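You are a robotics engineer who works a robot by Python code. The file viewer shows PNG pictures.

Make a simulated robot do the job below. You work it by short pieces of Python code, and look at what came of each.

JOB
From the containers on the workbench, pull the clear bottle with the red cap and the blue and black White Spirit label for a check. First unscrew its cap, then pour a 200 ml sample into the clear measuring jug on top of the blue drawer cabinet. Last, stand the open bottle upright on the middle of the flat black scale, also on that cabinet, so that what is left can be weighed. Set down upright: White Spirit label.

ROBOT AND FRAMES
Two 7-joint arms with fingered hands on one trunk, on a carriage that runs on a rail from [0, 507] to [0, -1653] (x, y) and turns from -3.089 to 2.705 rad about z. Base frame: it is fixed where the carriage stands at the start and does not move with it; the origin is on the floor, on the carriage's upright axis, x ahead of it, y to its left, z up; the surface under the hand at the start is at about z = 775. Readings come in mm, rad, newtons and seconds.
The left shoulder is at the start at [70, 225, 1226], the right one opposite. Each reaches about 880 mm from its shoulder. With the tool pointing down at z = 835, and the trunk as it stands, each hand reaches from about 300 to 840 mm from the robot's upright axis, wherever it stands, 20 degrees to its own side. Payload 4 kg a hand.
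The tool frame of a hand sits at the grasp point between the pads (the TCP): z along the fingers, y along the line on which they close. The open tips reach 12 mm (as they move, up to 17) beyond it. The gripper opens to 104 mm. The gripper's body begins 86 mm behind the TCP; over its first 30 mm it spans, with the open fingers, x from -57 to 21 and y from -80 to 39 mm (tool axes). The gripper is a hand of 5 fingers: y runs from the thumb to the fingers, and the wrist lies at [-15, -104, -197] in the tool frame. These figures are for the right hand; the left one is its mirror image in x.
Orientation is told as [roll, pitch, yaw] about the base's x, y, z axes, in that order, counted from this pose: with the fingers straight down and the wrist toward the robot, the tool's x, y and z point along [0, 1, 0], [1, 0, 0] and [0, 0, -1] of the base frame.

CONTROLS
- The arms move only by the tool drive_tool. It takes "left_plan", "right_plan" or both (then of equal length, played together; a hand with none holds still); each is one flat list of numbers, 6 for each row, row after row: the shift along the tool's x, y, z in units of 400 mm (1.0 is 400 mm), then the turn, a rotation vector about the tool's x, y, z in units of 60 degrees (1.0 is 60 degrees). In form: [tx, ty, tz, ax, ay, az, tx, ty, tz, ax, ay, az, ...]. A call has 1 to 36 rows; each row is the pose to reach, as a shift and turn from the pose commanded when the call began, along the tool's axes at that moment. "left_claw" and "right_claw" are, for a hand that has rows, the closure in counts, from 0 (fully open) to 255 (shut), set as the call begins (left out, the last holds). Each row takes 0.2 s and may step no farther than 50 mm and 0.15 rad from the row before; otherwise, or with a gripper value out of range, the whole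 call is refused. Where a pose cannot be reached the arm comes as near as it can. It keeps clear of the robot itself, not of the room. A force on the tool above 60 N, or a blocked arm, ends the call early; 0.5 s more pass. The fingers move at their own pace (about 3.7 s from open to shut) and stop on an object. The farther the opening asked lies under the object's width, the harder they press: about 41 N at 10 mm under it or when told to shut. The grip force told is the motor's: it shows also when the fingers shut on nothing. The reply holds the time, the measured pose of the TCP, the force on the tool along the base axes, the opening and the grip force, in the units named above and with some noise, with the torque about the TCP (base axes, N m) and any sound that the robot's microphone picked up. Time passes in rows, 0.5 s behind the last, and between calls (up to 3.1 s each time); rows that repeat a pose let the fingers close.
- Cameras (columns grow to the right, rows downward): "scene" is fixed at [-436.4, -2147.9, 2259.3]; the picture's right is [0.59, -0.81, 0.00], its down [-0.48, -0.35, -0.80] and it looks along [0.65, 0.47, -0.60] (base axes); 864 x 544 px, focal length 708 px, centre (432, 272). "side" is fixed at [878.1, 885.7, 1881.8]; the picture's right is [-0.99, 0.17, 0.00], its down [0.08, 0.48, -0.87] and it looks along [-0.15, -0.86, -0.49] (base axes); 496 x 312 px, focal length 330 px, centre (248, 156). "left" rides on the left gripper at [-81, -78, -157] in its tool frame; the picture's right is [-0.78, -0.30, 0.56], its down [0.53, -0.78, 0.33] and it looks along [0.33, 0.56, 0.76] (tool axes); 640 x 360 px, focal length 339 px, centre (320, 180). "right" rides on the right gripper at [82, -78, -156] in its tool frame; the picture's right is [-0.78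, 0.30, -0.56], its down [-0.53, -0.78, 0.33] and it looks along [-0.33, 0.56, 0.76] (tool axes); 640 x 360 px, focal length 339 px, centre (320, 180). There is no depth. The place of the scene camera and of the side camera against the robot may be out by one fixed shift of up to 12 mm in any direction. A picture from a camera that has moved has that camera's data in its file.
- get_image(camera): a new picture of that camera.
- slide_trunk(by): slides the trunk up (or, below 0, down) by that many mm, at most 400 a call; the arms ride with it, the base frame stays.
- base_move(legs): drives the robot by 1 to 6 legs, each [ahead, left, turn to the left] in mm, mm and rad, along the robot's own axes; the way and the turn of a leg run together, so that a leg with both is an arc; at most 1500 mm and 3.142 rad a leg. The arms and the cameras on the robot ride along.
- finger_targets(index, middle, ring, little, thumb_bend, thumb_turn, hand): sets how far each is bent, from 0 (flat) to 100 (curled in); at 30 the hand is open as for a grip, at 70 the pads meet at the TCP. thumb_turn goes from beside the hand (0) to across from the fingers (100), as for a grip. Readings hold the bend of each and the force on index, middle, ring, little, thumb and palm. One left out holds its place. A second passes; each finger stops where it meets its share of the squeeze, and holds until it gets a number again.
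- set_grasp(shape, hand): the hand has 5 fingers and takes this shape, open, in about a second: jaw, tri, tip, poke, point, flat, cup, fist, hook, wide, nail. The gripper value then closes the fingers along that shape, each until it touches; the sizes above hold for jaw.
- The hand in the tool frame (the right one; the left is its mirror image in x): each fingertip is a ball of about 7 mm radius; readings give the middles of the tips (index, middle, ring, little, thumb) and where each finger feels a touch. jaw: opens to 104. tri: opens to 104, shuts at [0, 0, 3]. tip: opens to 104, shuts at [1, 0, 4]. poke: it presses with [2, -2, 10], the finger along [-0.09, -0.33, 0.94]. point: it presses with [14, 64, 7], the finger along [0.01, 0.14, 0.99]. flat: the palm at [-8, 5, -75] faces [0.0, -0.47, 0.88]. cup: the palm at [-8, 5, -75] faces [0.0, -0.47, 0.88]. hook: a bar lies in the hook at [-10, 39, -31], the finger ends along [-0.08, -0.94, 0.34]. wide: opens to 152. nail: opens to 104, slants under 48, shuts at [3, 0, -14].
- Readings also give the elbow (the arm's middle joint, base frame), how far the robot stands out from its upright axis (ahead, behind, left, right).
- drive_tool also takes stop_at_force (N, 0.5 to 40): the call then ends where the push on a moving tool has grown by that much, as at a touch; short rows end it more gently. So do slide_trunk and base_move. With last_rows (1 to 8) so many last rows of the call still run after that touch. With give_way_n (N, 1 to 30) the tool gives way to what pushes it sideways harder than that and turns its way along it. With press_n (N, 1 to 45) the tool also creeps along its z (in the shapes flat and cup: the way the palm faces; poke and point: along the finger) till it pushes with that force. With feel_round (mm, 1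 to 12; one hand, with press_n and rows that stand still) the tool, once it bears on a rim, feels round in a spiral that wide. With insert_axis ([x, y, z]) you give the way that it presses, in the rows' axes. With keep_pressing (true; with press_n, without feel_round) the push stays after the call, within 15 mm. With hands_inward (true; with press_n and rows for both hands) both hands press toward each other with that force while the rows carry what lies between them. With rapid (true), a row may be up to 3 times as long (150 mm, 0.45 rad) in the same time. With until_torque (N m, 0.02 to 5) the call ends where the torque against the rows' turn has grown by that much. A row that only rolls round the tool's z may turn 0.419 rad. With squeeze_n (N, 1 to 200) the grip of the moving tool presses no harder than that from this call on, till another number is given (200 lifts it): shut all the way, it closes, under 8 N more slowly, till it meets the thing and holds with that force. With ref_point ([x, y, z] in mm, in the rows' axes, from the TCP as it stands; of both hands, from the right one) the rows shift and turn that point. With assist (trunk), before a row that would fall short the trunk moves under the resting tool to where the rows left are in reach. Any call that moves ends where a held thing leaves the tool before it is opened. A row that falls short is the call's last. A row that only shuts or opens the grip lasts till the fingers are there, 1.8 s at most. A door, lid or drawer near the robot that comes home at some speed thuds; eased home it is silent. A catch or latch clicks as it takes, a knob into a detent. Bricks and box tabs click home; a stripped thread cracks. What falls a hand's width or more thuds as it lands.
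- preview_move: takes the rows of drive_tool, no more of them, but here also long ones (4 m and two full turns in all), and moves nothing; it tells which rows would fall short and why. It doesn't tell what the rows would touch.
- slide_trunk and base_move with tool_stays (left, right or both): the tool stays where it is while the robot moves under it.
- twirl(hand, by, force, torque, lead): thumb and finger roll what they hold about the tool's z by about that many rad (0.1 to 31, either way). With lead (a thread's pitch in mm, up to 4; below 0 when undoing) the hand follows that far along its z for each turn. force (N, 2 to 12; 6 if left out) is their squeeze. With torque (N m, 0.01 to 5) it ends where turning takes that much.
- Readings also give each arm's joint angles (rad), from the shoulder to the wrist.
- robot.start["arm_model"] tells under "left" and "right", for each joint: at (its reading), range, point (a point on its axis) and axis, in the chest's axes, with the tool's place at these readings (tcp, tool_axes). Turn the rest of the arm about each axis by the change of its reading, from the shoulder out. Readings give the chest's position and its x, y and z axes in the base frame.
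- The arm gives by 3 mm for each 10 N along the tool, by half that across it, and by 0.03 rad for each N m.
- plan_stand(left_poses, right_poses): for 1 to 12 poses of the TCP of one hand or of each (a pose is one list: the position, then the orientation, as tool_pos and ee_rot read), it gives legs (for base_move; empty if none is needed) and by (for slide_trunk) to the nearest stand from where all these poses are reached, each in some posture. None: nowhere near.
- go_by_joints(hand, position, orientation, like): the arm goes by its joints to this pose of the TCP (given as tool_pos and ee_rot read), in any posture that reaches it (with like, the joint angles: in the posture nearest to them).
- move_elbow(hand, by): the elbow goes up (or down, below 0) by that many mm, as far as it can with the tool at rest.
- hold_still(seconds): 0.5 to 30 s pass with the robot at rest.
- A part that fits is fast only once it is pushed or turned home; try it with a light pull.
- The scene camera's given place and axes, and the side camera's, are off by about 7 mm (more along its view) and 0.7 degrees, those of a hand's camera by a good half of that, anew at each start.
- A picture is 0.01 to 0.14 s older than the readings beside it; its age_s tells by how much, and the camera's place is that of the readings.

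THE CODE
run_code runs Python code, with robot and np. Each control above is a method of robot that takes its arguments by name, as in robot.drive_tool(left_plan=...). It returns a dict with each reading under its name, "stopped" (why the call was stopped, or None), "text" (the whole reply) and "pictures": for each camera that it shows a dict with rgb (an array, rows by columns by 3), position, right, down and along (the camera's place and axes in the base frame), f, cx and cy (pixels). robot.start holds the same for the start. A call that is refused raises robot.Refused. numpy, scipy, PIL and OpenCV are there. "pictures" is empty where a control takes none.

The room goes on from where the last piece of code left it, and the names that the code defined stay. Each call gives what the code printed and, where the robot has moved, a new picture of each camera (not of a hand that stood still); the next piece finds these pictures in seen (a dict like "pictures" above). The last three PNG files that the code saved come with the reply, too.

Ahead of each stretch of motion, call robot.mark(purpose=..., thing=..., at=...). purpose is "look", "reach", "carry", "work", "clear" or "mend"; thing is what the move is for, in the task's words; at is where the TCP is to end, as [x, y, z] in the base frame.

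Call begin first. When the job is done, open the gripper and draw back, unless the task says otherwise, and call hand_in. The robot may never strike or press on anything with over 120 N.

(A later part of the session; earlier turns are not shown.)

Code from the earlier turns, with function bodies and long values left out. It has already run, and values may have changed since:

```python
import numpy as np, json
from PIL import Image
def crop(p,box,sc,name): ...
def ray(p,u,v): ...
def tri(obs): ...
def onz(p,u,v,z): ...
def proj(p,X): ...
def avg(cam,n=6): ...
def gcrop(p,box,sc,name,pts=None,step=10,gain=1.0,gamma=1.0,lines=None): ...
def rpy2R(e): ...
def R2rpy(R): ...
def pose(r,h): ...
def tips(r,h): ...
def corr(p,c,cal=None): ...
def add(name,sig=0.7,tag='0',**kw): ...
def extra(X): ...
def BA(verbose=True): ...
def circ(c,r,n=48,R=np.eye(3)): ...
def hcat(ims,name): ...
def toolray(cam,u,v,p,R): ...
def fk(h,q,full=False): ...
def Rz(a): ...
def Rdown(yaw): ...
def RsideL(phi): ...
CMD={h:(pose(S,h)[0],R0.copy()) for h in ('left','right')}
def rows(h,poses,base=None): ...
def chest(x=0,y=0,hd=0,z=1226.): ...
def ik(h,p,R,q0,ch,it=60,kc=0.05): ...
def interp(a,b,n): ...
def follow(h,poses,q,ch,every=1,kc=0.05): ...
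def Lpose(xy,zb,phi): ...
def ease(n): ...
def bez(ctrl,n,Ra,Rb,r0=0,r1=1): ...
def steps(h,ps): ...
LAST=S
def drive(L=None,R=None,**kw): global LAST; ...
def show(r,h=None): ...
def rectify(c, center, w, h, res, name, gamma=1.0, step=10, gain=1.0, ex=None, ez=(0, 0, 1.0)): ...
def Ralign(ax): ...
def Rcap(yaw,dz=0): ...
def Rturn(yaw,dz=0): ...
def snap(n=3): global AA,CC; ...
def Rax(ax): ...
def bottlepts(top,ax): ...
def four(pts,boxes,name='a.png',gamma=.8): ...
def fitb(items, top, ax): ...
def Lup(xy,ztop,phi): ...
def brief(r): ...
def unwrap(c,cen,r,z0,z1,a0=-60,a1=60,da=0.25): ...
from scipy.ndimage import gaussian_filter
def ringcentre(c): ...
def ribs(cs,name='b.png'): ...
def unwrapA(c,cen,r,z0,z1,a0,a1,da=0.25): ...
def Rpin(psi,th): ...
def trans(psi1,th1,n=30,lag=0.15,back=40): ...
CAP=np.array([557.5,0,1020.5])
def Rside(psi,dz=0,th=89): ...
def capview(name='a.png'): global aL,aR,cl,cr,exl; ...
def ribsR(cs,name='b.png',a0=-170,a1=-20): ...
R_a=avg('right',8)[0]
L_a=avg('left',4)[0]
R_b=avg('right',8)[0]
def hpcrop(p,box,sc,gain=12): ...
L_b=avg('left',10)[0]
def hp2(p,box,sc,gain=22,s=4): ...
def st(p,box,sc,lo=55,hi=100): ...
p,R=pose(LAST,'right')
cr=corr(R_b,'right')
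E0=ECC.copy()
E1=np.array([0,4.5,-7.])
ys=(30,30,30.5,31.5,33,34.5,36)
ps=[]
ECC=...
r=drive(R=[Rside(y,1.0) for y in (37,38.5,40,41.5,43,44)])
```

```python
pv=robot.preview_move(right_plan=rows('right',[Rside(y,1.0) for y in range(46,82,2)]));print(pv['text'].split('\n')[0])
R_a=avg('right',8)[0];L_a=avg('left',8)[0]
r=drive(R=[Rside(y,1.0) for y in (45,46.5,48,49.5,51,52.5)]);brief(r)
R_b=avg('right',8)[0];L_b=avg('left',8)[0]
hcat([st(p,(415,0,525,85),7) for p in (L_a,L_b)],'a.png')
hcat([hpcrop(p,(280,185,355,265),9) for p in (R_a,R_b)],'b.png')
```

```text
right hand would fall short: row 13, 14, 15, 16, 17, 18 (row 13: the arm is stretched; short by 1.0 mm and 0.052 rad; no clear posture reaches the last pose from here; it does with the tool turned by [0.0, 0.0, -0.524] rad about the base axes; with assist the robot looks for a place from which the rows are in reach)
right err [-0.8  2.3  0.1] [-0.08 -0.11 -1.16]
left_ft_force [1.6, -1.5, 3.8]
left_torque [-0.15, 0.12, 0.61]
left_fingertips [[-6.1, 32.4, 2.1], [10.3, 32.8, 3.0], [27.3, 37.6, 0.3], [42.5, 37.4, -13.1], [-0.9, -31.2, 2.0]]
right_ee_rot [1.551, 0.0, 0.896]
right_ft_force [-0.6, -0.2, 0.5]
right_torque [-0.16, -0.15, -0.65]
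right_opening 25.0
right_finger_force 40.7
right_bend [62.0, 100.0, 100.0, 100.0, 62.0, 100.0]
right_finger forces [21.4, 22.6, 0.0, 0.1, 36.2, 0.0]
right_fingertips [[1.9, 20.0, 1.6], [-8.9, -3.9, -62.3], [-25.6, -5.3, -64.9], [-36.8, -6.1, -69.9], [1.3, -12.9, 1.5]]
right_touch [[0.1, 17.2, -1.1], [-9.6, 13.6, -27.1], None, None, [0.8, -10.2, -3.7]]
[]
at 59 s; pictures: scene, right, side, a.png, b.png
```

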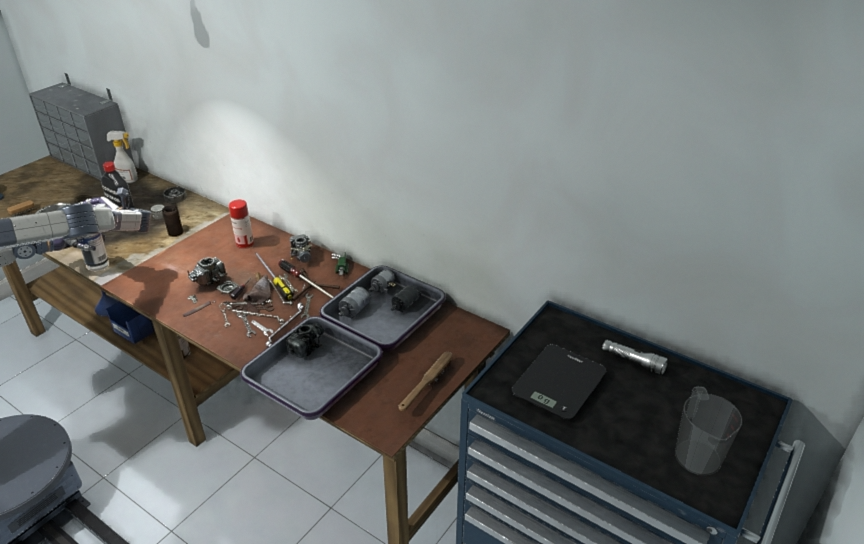

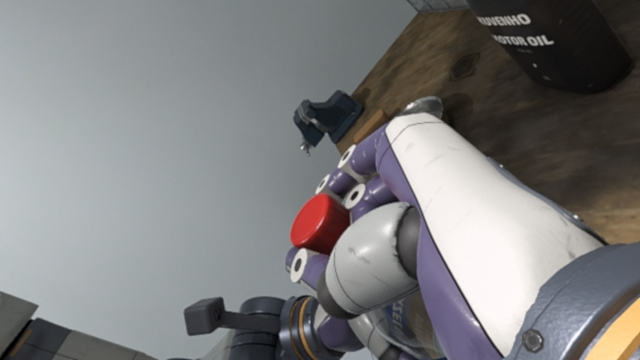

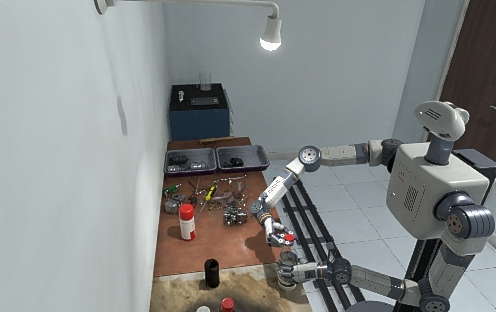

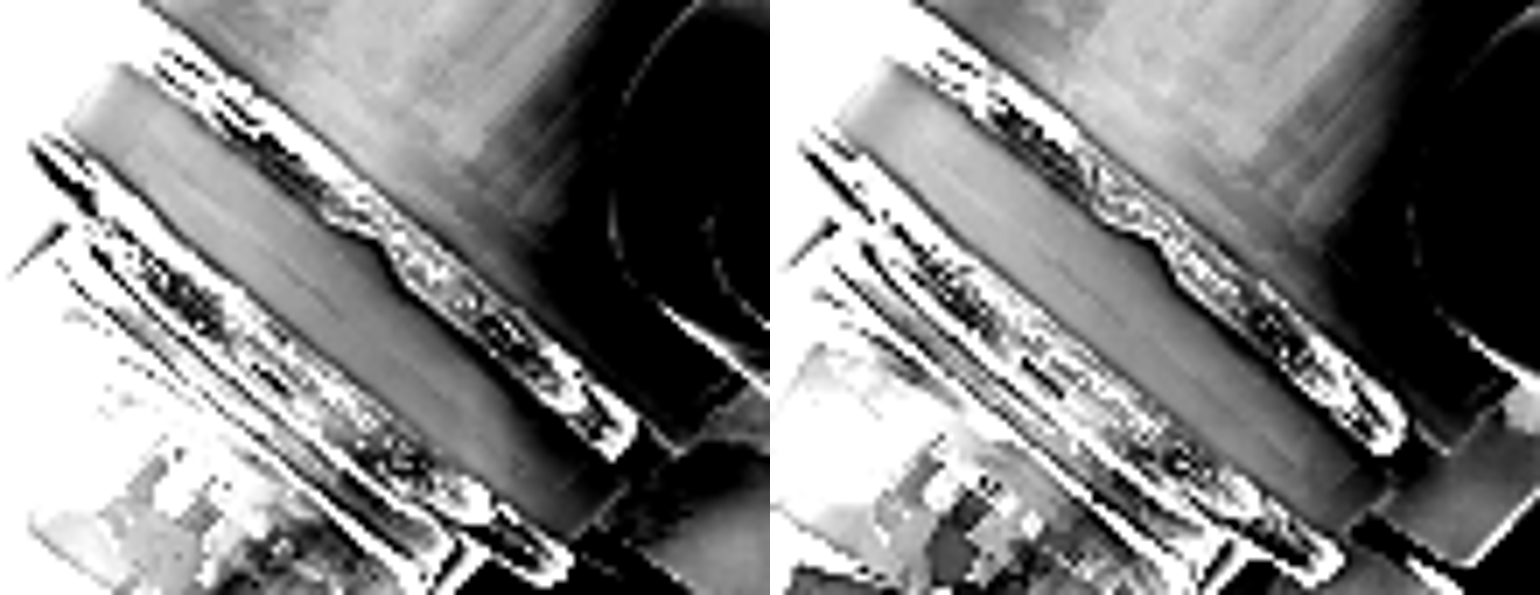

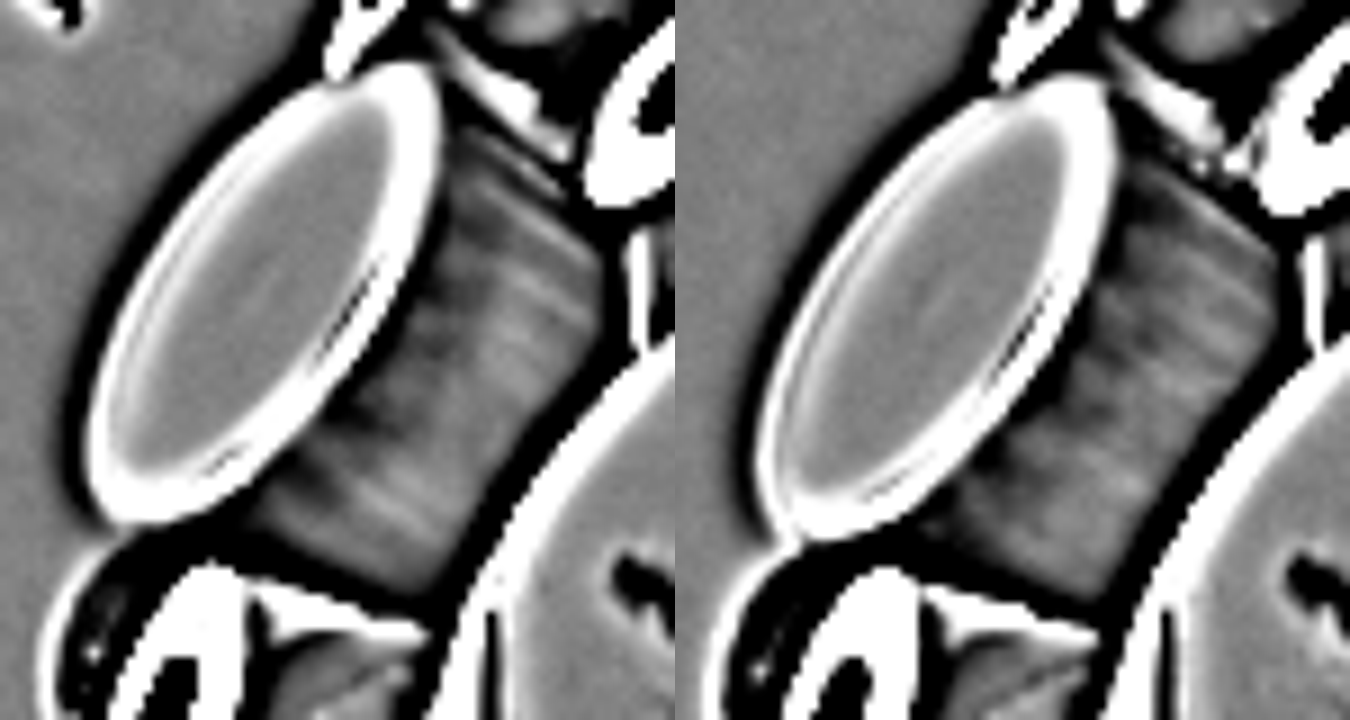

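```python
R_a,L_a=R_b,L_b
r=drive(R=[Rside(y,1.0) for y in (53.5,55,57,59,61,63,64.5)]);brief(r)
R_b=avg('right',8)[0];L_b=avg('left',8)[0]
hcat([st(p,(415,0,525,85),7) for p in (L_a,L_b)],'a.png')
hcat([hpcrop(p,(280,185,355,265),9) for p in (R_a,R_b)],'b.png')
```

```text
right err [0.1 1.9 0.3] [ 0.27 -0.09 -1.3 ]
left_ft_force [4.8, -2.6, 3.2]
left_torque [-0.13, 0.21, 0.65]
left_fingertips [[-6.1, 32.4, 2.1], [10.3, 32.8, 3.0], [27.1, 35.6, 0.1], [42.5, 37.4, -13.1], [-0.9, -31.2, 2.0]]
right_ee_rot [1.554, -0.005, 1.103]
right_ft_force [-1.5, 0.3, 2.6]
right_torque [-0.15, -0.33, -0.67]
right_opening 24.1
right_finger_force 40.4
right_bend [64.0, 100.0, 100.0, 100.0, 62.0, 100.0]
right_finger forces [23.5, 31.1, 0.0, 0.0, 42.1, 0.0]
right_fingertips [[0.4, 16.7, 1.8], [-9.8, -2.0, -63.5], [-25.6, -5.3, -64.9], [-36.8, -6.1, -69.9], [1.3, -12.9, 1.5]]
right_touch [[1.3, 17.0, -4.6], [-9.6, 9.7, -28.8], None, None, [1.2, -13.1, -8.0]]
[]
at 60 s; pictures: scene, right, side, a.png, b.png
```

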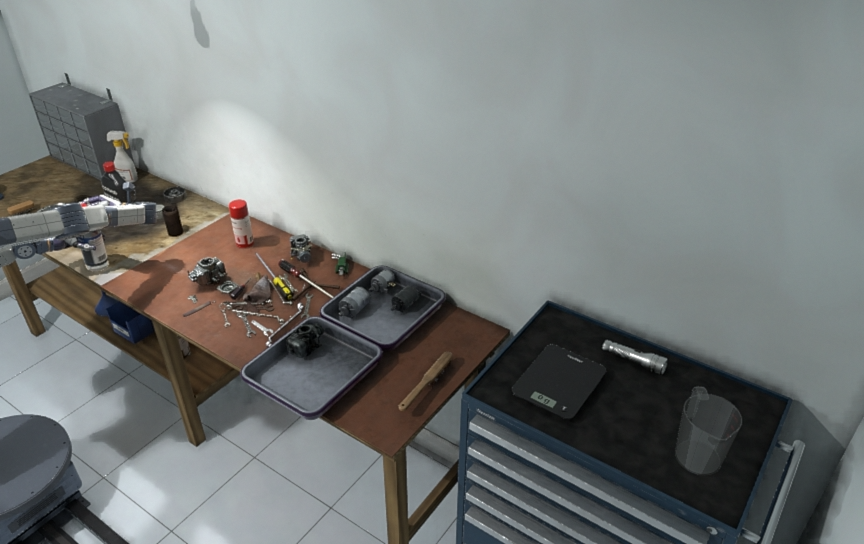

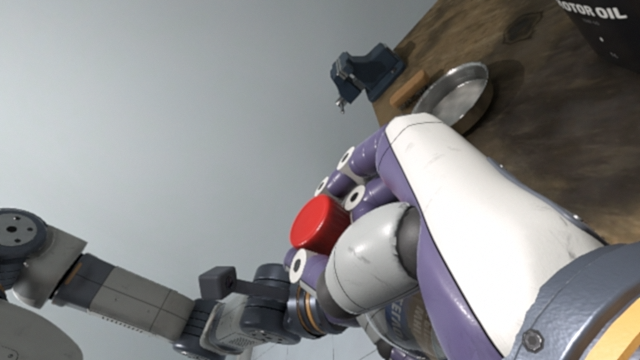

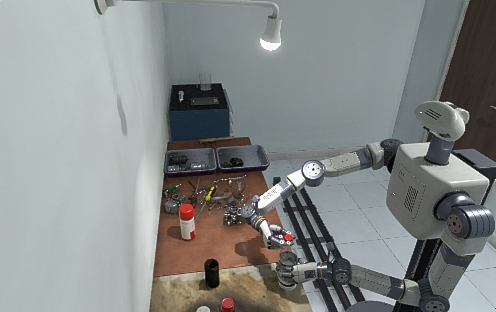

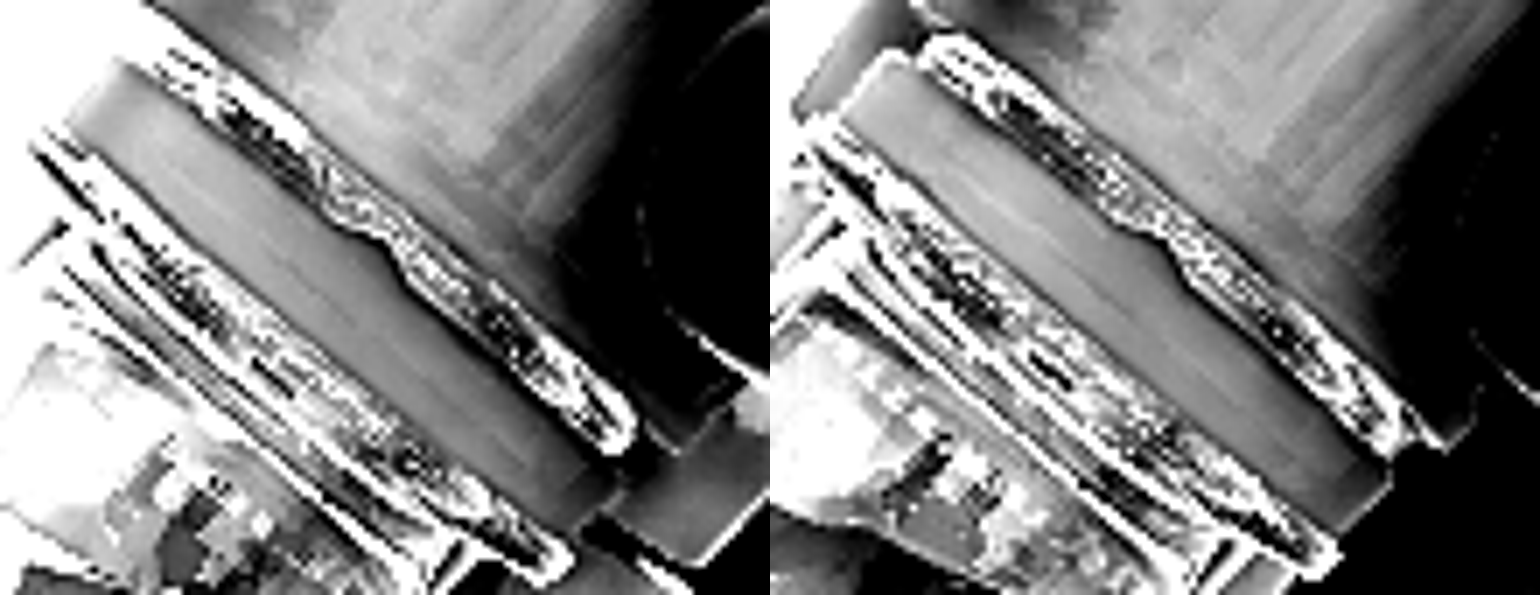

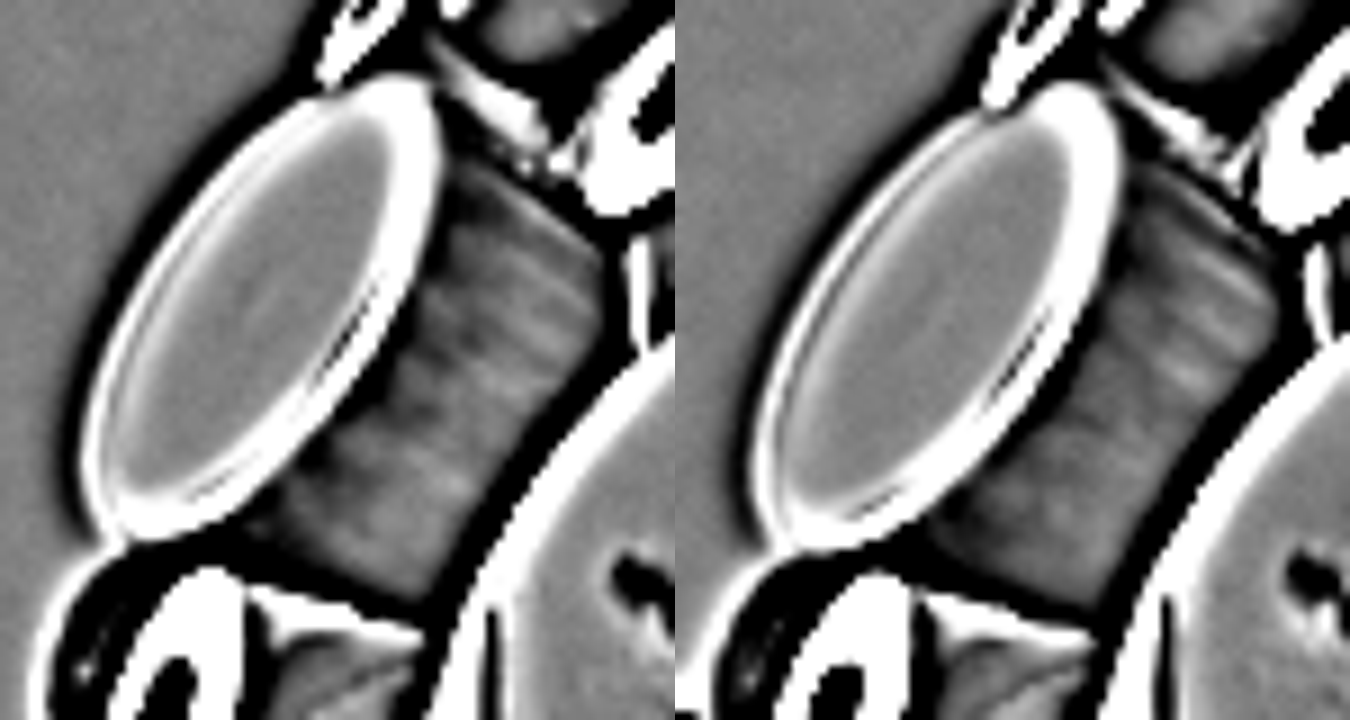

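```python
R_a,L_a=R_b,L_b
r=robot.finger_targets(middle=90,hand='right');LAST=r;brief(r)
R_b=avg('right',8)[0];L_b=avg('left',8)[0]
hcat([st(p,(415,0,525,85),7) for p in (L_a,L_b)],'a.png')
hcat([Image.fromarray(p['rgb'].astype(np.uint8)).crop((270,150,390,290)).resize((720,840),Image.BICUBIC) for p in (R_a,R_b)],'b.png')
```

```text
left_ft_force [5.3, -2.4, 4.4]
left_torque [-0.18, 0.25, 0.84]
left_fingertips [[-6.1, 32.4, 2.1], [10.3, 32.8, 3.0], [27.1, 35.6, 0.1], [42.5, 37.4, -13.1], [-0.9, -31.2, 2.0]]
right_ee_rot [1.549, -0.004, 1.098]
right_ft_force [-2.2, -1.6, 4.8]
right_torque [-0.24, -0.46, -0.91]
right_opening 16.9
right_finger_force 53.3
right_bend [62.0, 100.0, 100.0, 100.0, 63.0, 100.0]
right_finger forces [27.1, 38.8, 0.0, 0.0, 40.7, 0.1]
right_fingertips [[1.0, 19.0, 3.2], [-7.2, -5.9, -59.2], [-25.6, -5.3, -64.9], [-36.8, -6.1, -69.9], [1.3, -12.9, 1.5]]
right_touch [[0.0, 18.0, -3.1], [-9.4, 10.0, -27.2], None, None, [1.2, -12.0, -7.1]]
[]
at 62 s; pictures: scene, right, side, a.png, b.png
```

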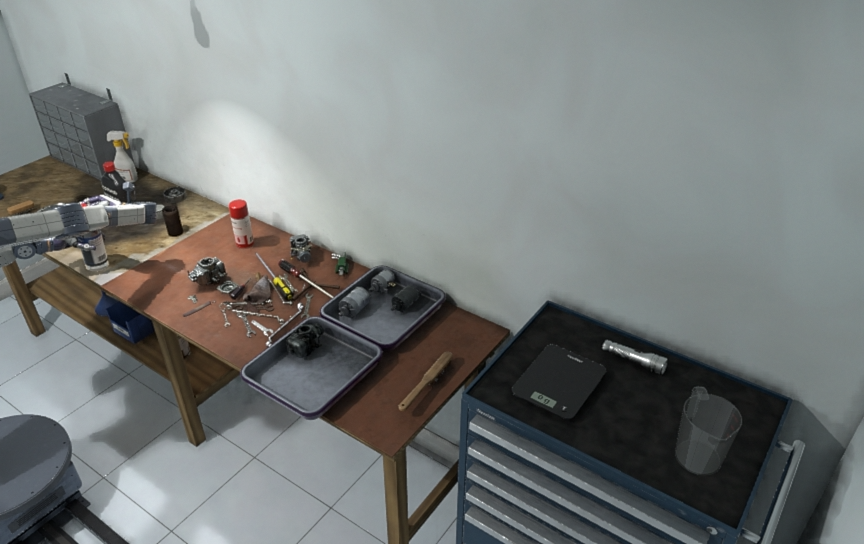

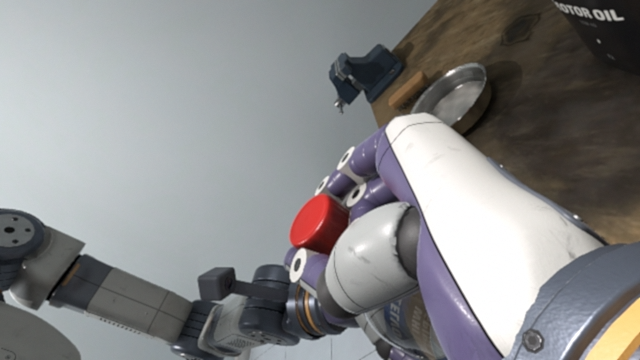

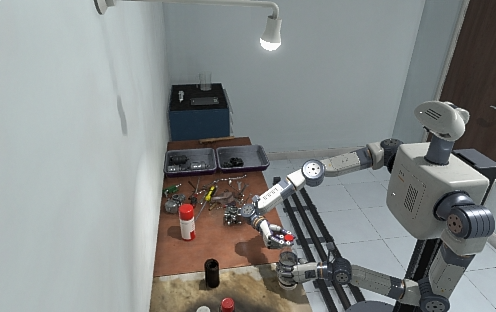

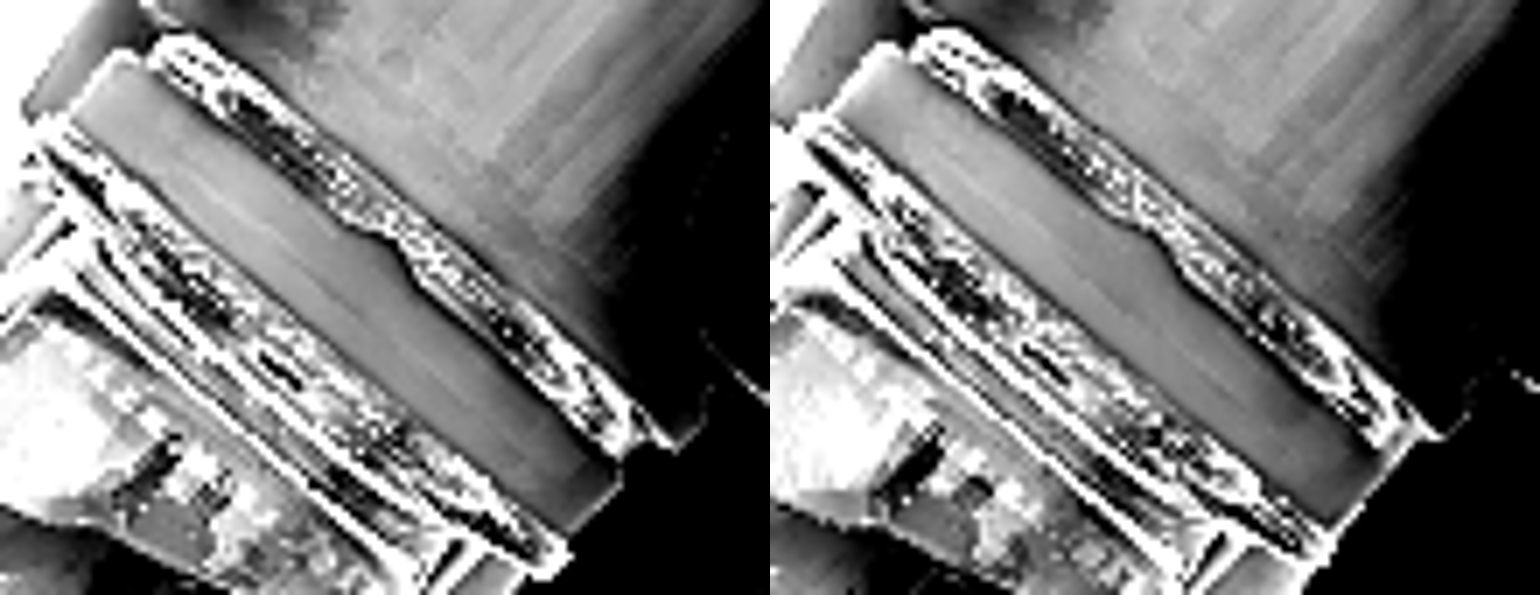

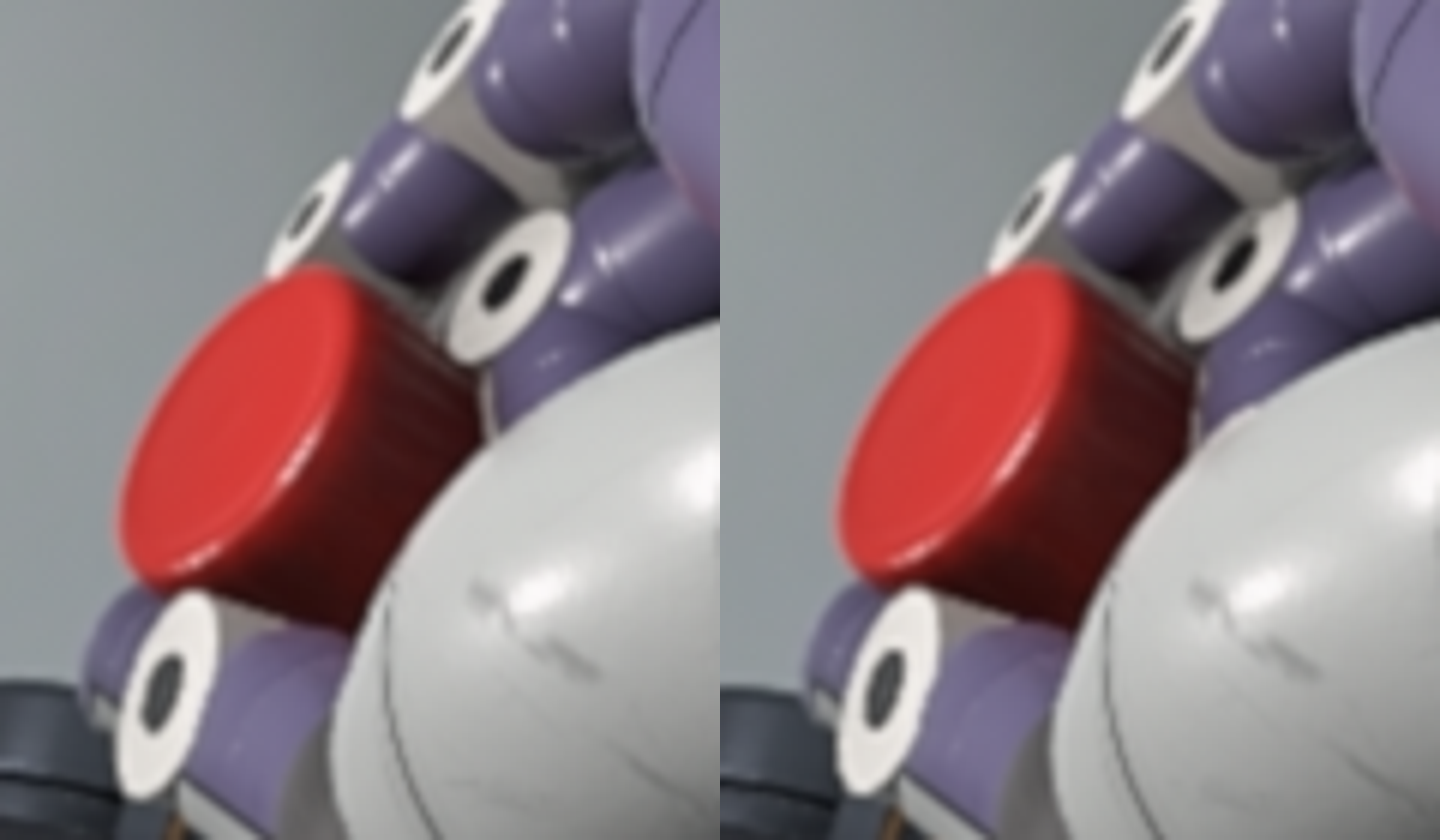

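```python
L0=CMD['left'];BAX=np.array([558.,0,0])
def Lturn(a): return BAX+Rz(a)@(L0[0]-BAX),Rz(a)@L0[1]
pv=robot.preview_move(left_plan=rows('left',[Lturn(a) for a in range(-5,-80,-5)]));print(pv['text'].split('\n')[0])
R_a,L_a=R_b,L_b
r=drive(L=[Lturn(a) for a in (-1,-2.5,-4.5,-6.5,-8,-9)]);brief(r)
def cmpv():
    global R_b,L_b
    R_b=avg('right',8)[0];L_b=avg('left',8)[0]
    hcat([st(p,(415,0,525,85),7) for p in (L_a,L_b)],'a.png')
    hcat([Image.fromarray(p['rgb'].astype(np.uint8)).crop((270,150,390,290)).resize((600,700),Image.BICUBIC) for p in (R_a,R_b)],'b.png')
cmpv()
```

```text
every row is in reach
left err [1.  1.2 2.5] [-0.02  0.13  1.87]
left_ft_force [4.5, 0.4, 4.7]
left_torque [-0.13, 0.13, 0.75]
left_fingertips [[-6.7, 32.9, 3.2], [10.3, 32.8, 3.0], [27.1, 35.6, 0.1], [42.5, 37.4, -13.1], [-0.4, -29.7, 1.9]]
right_ee_rot [1.547, -0.005, 1.102]
right_ft_force [-0.6, -0.6, 5.3]
right_torque [-0.19, -0.44, -0.73]
right_opening 17.0
right_finger_force 52.0
right_bend [62.0, 100.0, 100.0, 100.0, 63.0, 100.0]
right_finger forces [27.9, 37.6, 0.0, 0.0, 38.9, 0.0]
right_fingertips [[1.0, 19.0, 3.2], [-7.3, -6.2, -58.1], [-25.6, -5.3, -64.9], [-36.8, -6.1, -69.9], [1.3, -12.9, 1.5]]
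right_touch [[-0.6, 18.3, -1.7], [-10.4, 10.4, -27.9], None, None, [0.5, -11.6, -7.3]]
[]
at 63 s; pictures: scene, left, side, a.png, b.png
```

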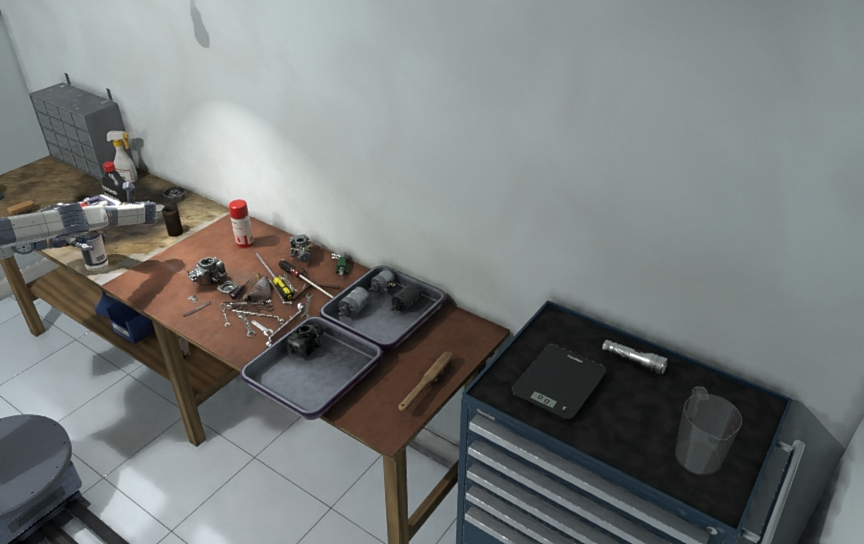

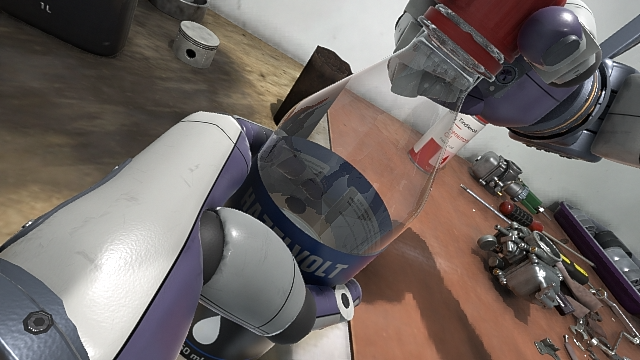

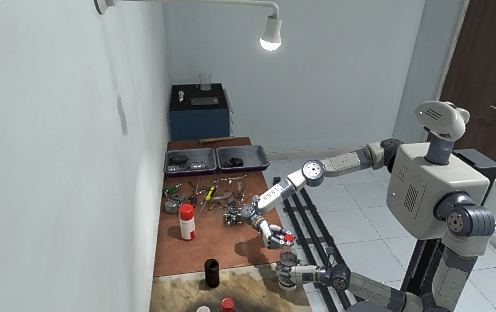

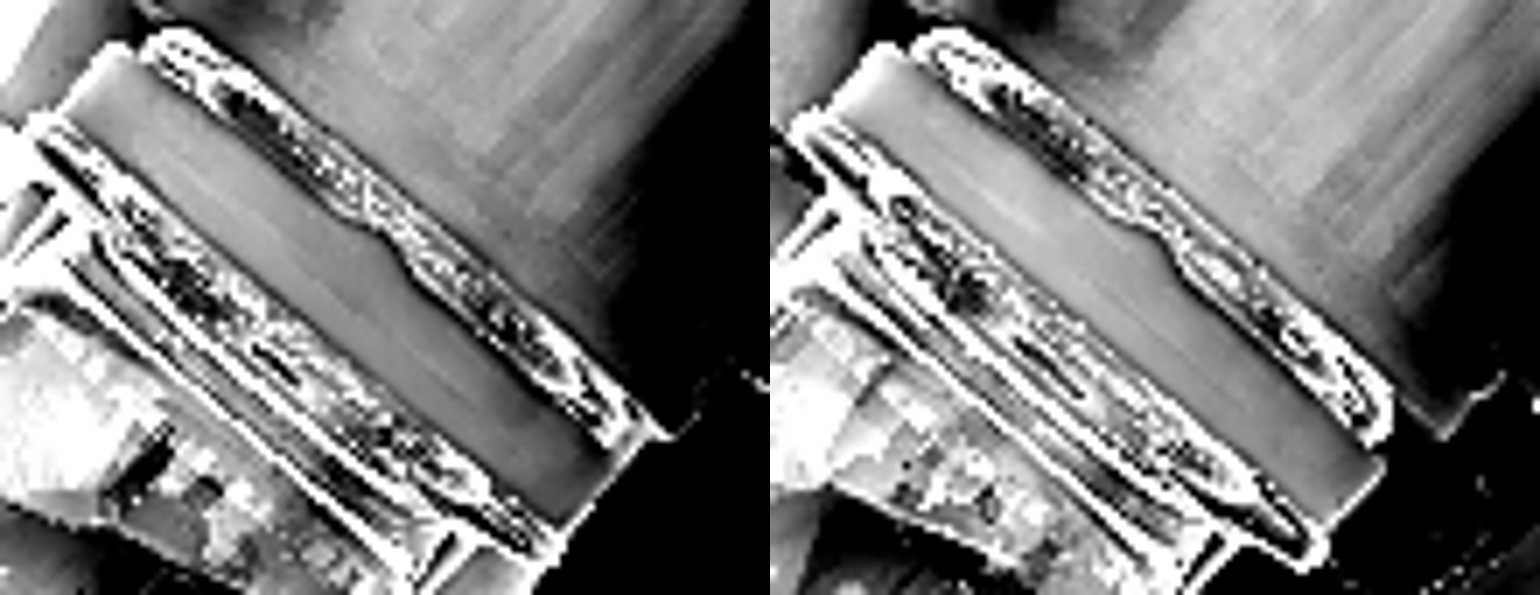

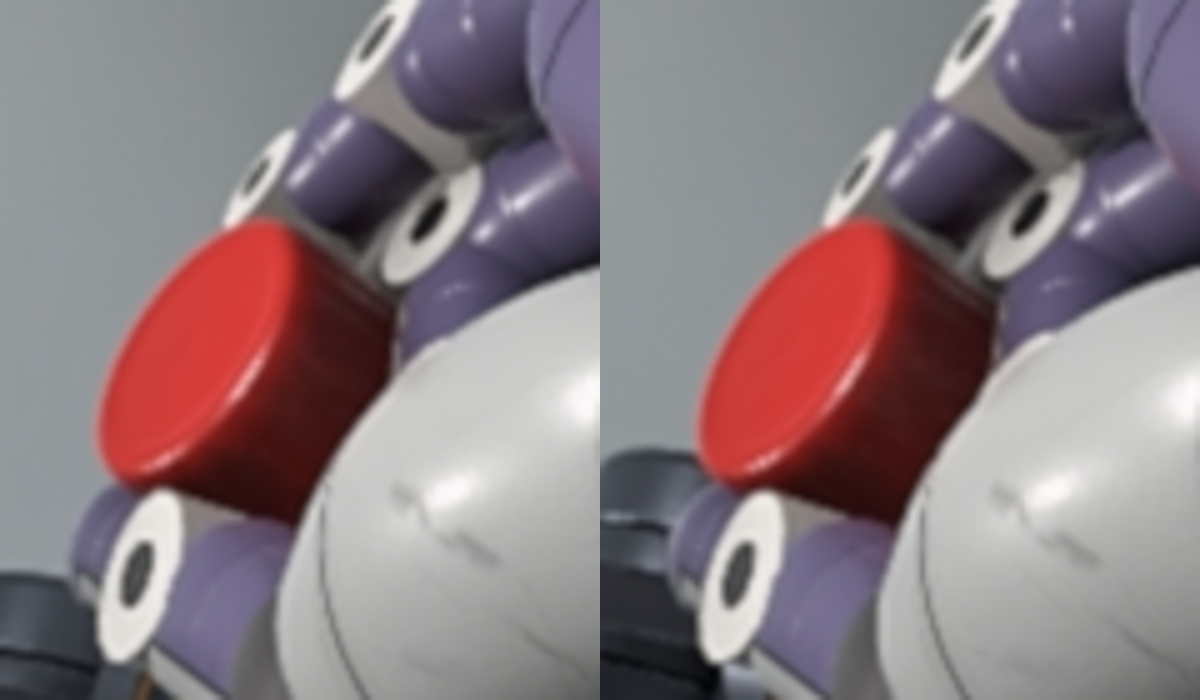

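```python
R_a,L_a=R_b,L_b
A_=-9-51*ease(14)
r=drive(L=[Lturn(a) for a in A_]);brief(r);print(r['left_joint angles'],r['right_joint angles'])
cmpv()
```

```text
left err [3.8 0.7 3.4] [0.07 0.51 1.  ]
left_ft_force [6.0, 1.8, 2.9]
left_torque [-0.14, 0.42, 0.07]
left_fingertips [[-6.9, 33.0, 3.5], [10.3, 31.8, 1.8], [27.1, 35.6, 0.1], [42.5, 37.4, -13.1], [0.6, -29.4, 1.7]]
right_ee_rot [1.541, -0.006, 1.124]
right_ft_force [-2.0, -1.0, 6.1]
right_torque [-0.24, -0.52, -0.12]
right_opening 17.5
right_finger_force 46.9
right_bend [61.0, 98.0, 100.0, 100.0, 62.0, 100.0]
right_finger forces [30.8, 28.6, 0.0, 0.0, 33.3, 0.0]
right_fingertips [[0.5, 20.4, 2.8], [-8.9, -5.0, -55.8], [-25.6, -5.3, -64.9], [-36.8, -6.1, -69.9], [-0.7, -12.7, 0.8]]
right_touch [[0.1, 17.4, -0.9], [-10.6, 7.8, -27.2], None, None, [-0.9, -9.8, -2.9]]
[]
[1.314, 0.442, -2.157, 1.154, 0.562, 0.77, 2.065] [1.332, 0.098, -2.147, 0.415, -2.779, -1.744, -0.485]
at 66 s; pictures: scene, left, side, a.png, b.png
```

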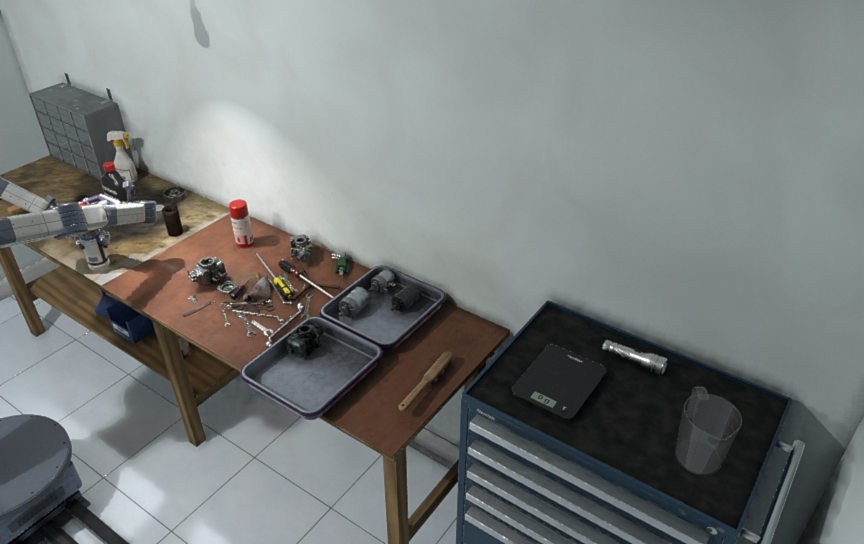

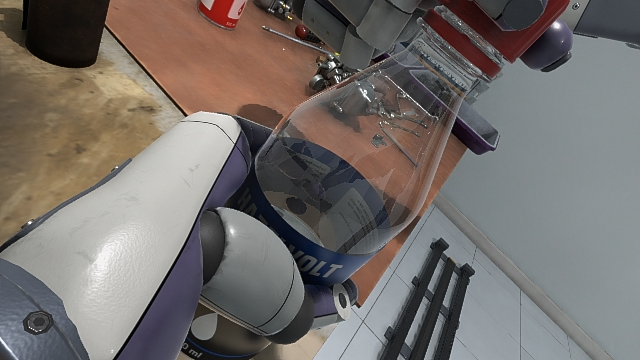

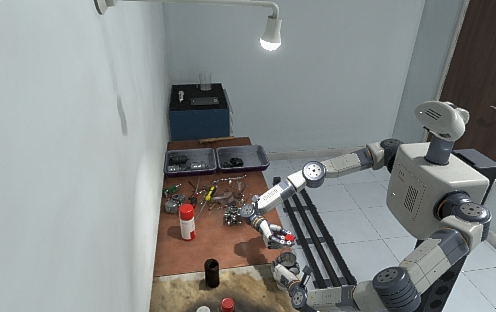

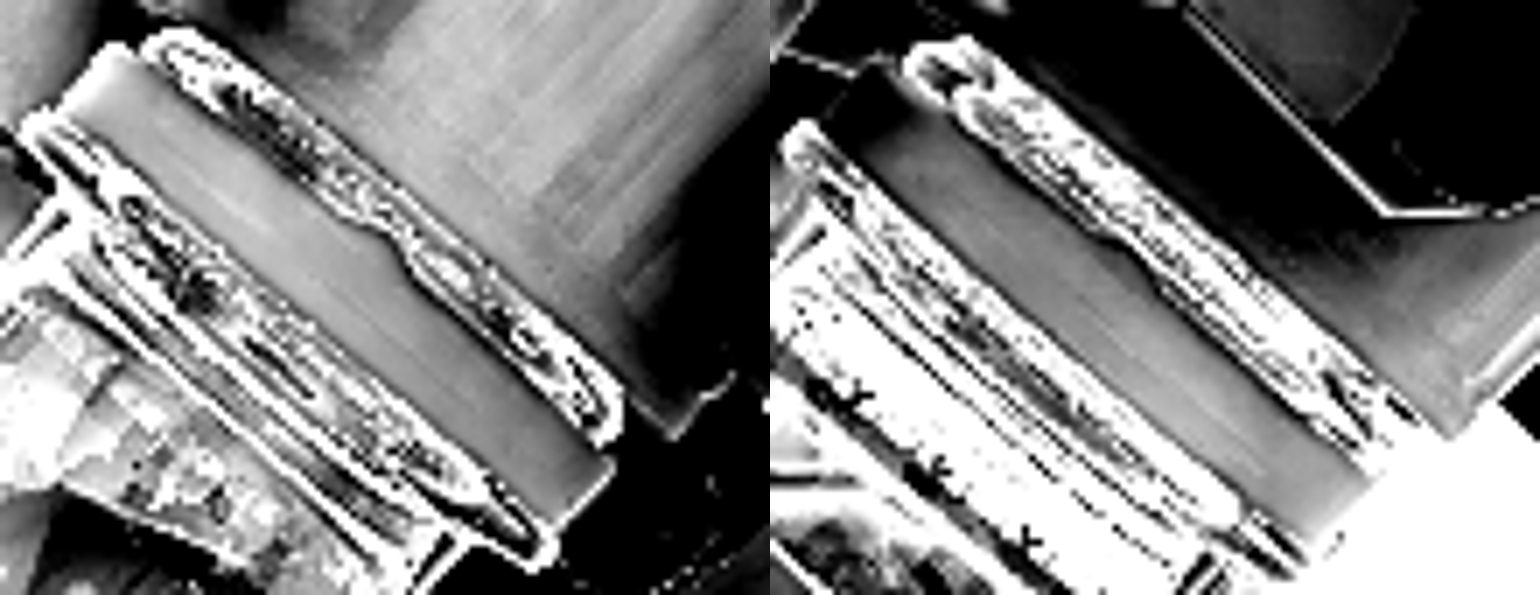

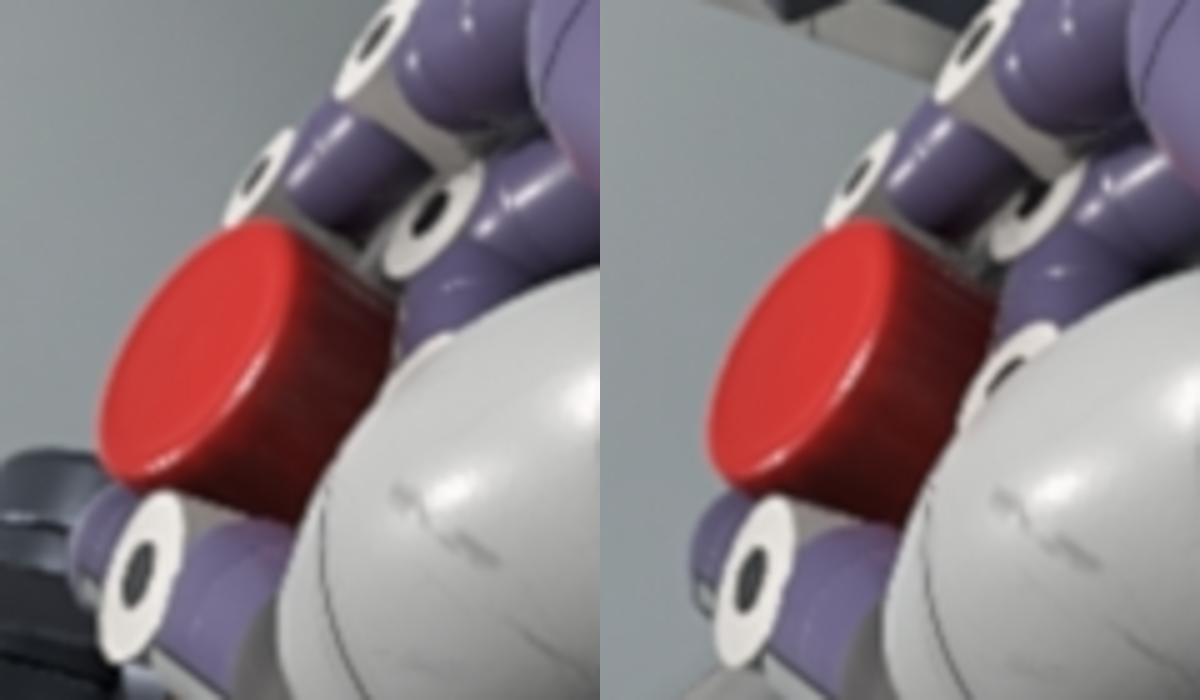

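```python
robot.mark(purpose='reach',thing='red cap of the White Spirit bottle (new grip from above for the next stroke)',at=[558.,0.,1013.])
r=robot.finger_targets(index=48,thumb_bend=50,middle=100,hand='right');LAST=r;show(r)
snap();pL,RL=pose(LAST,'left')
BX={'left':(220,0,610,330),'right':(200,120,450,360),'scene':(40,180,130,280),'side':(265,215,315,295)}
four(bottlepts(CAP,[0,0,1]),BX)
```

```text
time: 67.5
left_tool_pos: [546.6, -17.0, 878.6]
left_ee_rot: [-1.236, -0.056, -0.562]
left_ft_force: [0.9, 0.5, 4.3]
left_mean force: [2.11, -0.14, 3.88]
left_torque: [-0.1, -0.03, 0.0]
left_opening: 46.2
left_finger_force: 36.1
left_shape: wide
left_bend: [52.0, 51.0, 49.0, 49.0, 54.0, 100.0]
left_finger forces: [19.3, 5.9, 5.9, 3.4, 34.0, 0.1]
left_fingertips: [[-7.3, 30.8, 3.3], [10.3, 31.8, 1.8], [26.8, 34.2, -0.3], [42.5, 37.4, -13.1], [0.6, -29.4, 1.7]]
left_touch: [[-7.9, 34.5, -14.2], [10.8, 27.8, 0.6], [27.0, 32.3, -2.4], [42.7, 33.1, -15.7], [2.2, -27.4, -6.5]]
left_joint angles: [1.316, 0.438, -2.159, 1.159, 0.557, 0.77, 2.058]
left_elbow: [370.3, 357.0, 1136.4]
right_tool_pos: [549.1, -0.4, 1012.4]
right_ee_rot: [1.556, -0.002, 1.125]
right_ft_force: [0.5, 0.1, 0.0]
right_mean force: [-0.95, 0.16, 2.07]
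right_torque: [0.02, 0.02, 0.03]
right_opening: 55.8
right_finger_force: 0.0
right_shape: fingers
right_bend: [47.0, 100.0, 100.0, 100.0, 50.0, 100.0]
right_finger forces: [0.1, 0.0, 0.0, 0.1, 0.0, 0.1]
right_fingertips: [[6.2, 35.8, 4.3], [-9.5, -6.9, -57.1], [-25.3, -4.7, -64.1], [-38.0, -5.1, -69.2], [-4.1, -34.2, 2.0]]
right_joint angles: [1.323, 0.096, -2.143, 0.407, -2.775, -1.751, -0.475]
right_elbow: [397.8, -243.7, 1133.1]
trunk travel left (down, up): [-722.0, 218.0]
robot x, y, heading: [2.4, -0.8, 0.002]
stands out: [743.0, 228.0, 727.0, 1873.0]
chest position: [-1.1, -0.3, 1225.2]
chest axes: [[1.0, 0.0, 0.0004], [0.0, 1.0, -0.0001], [-0.0004, 0.0001, 1.0]]
at 68 s; pictures: scene, right, side, a.png
```

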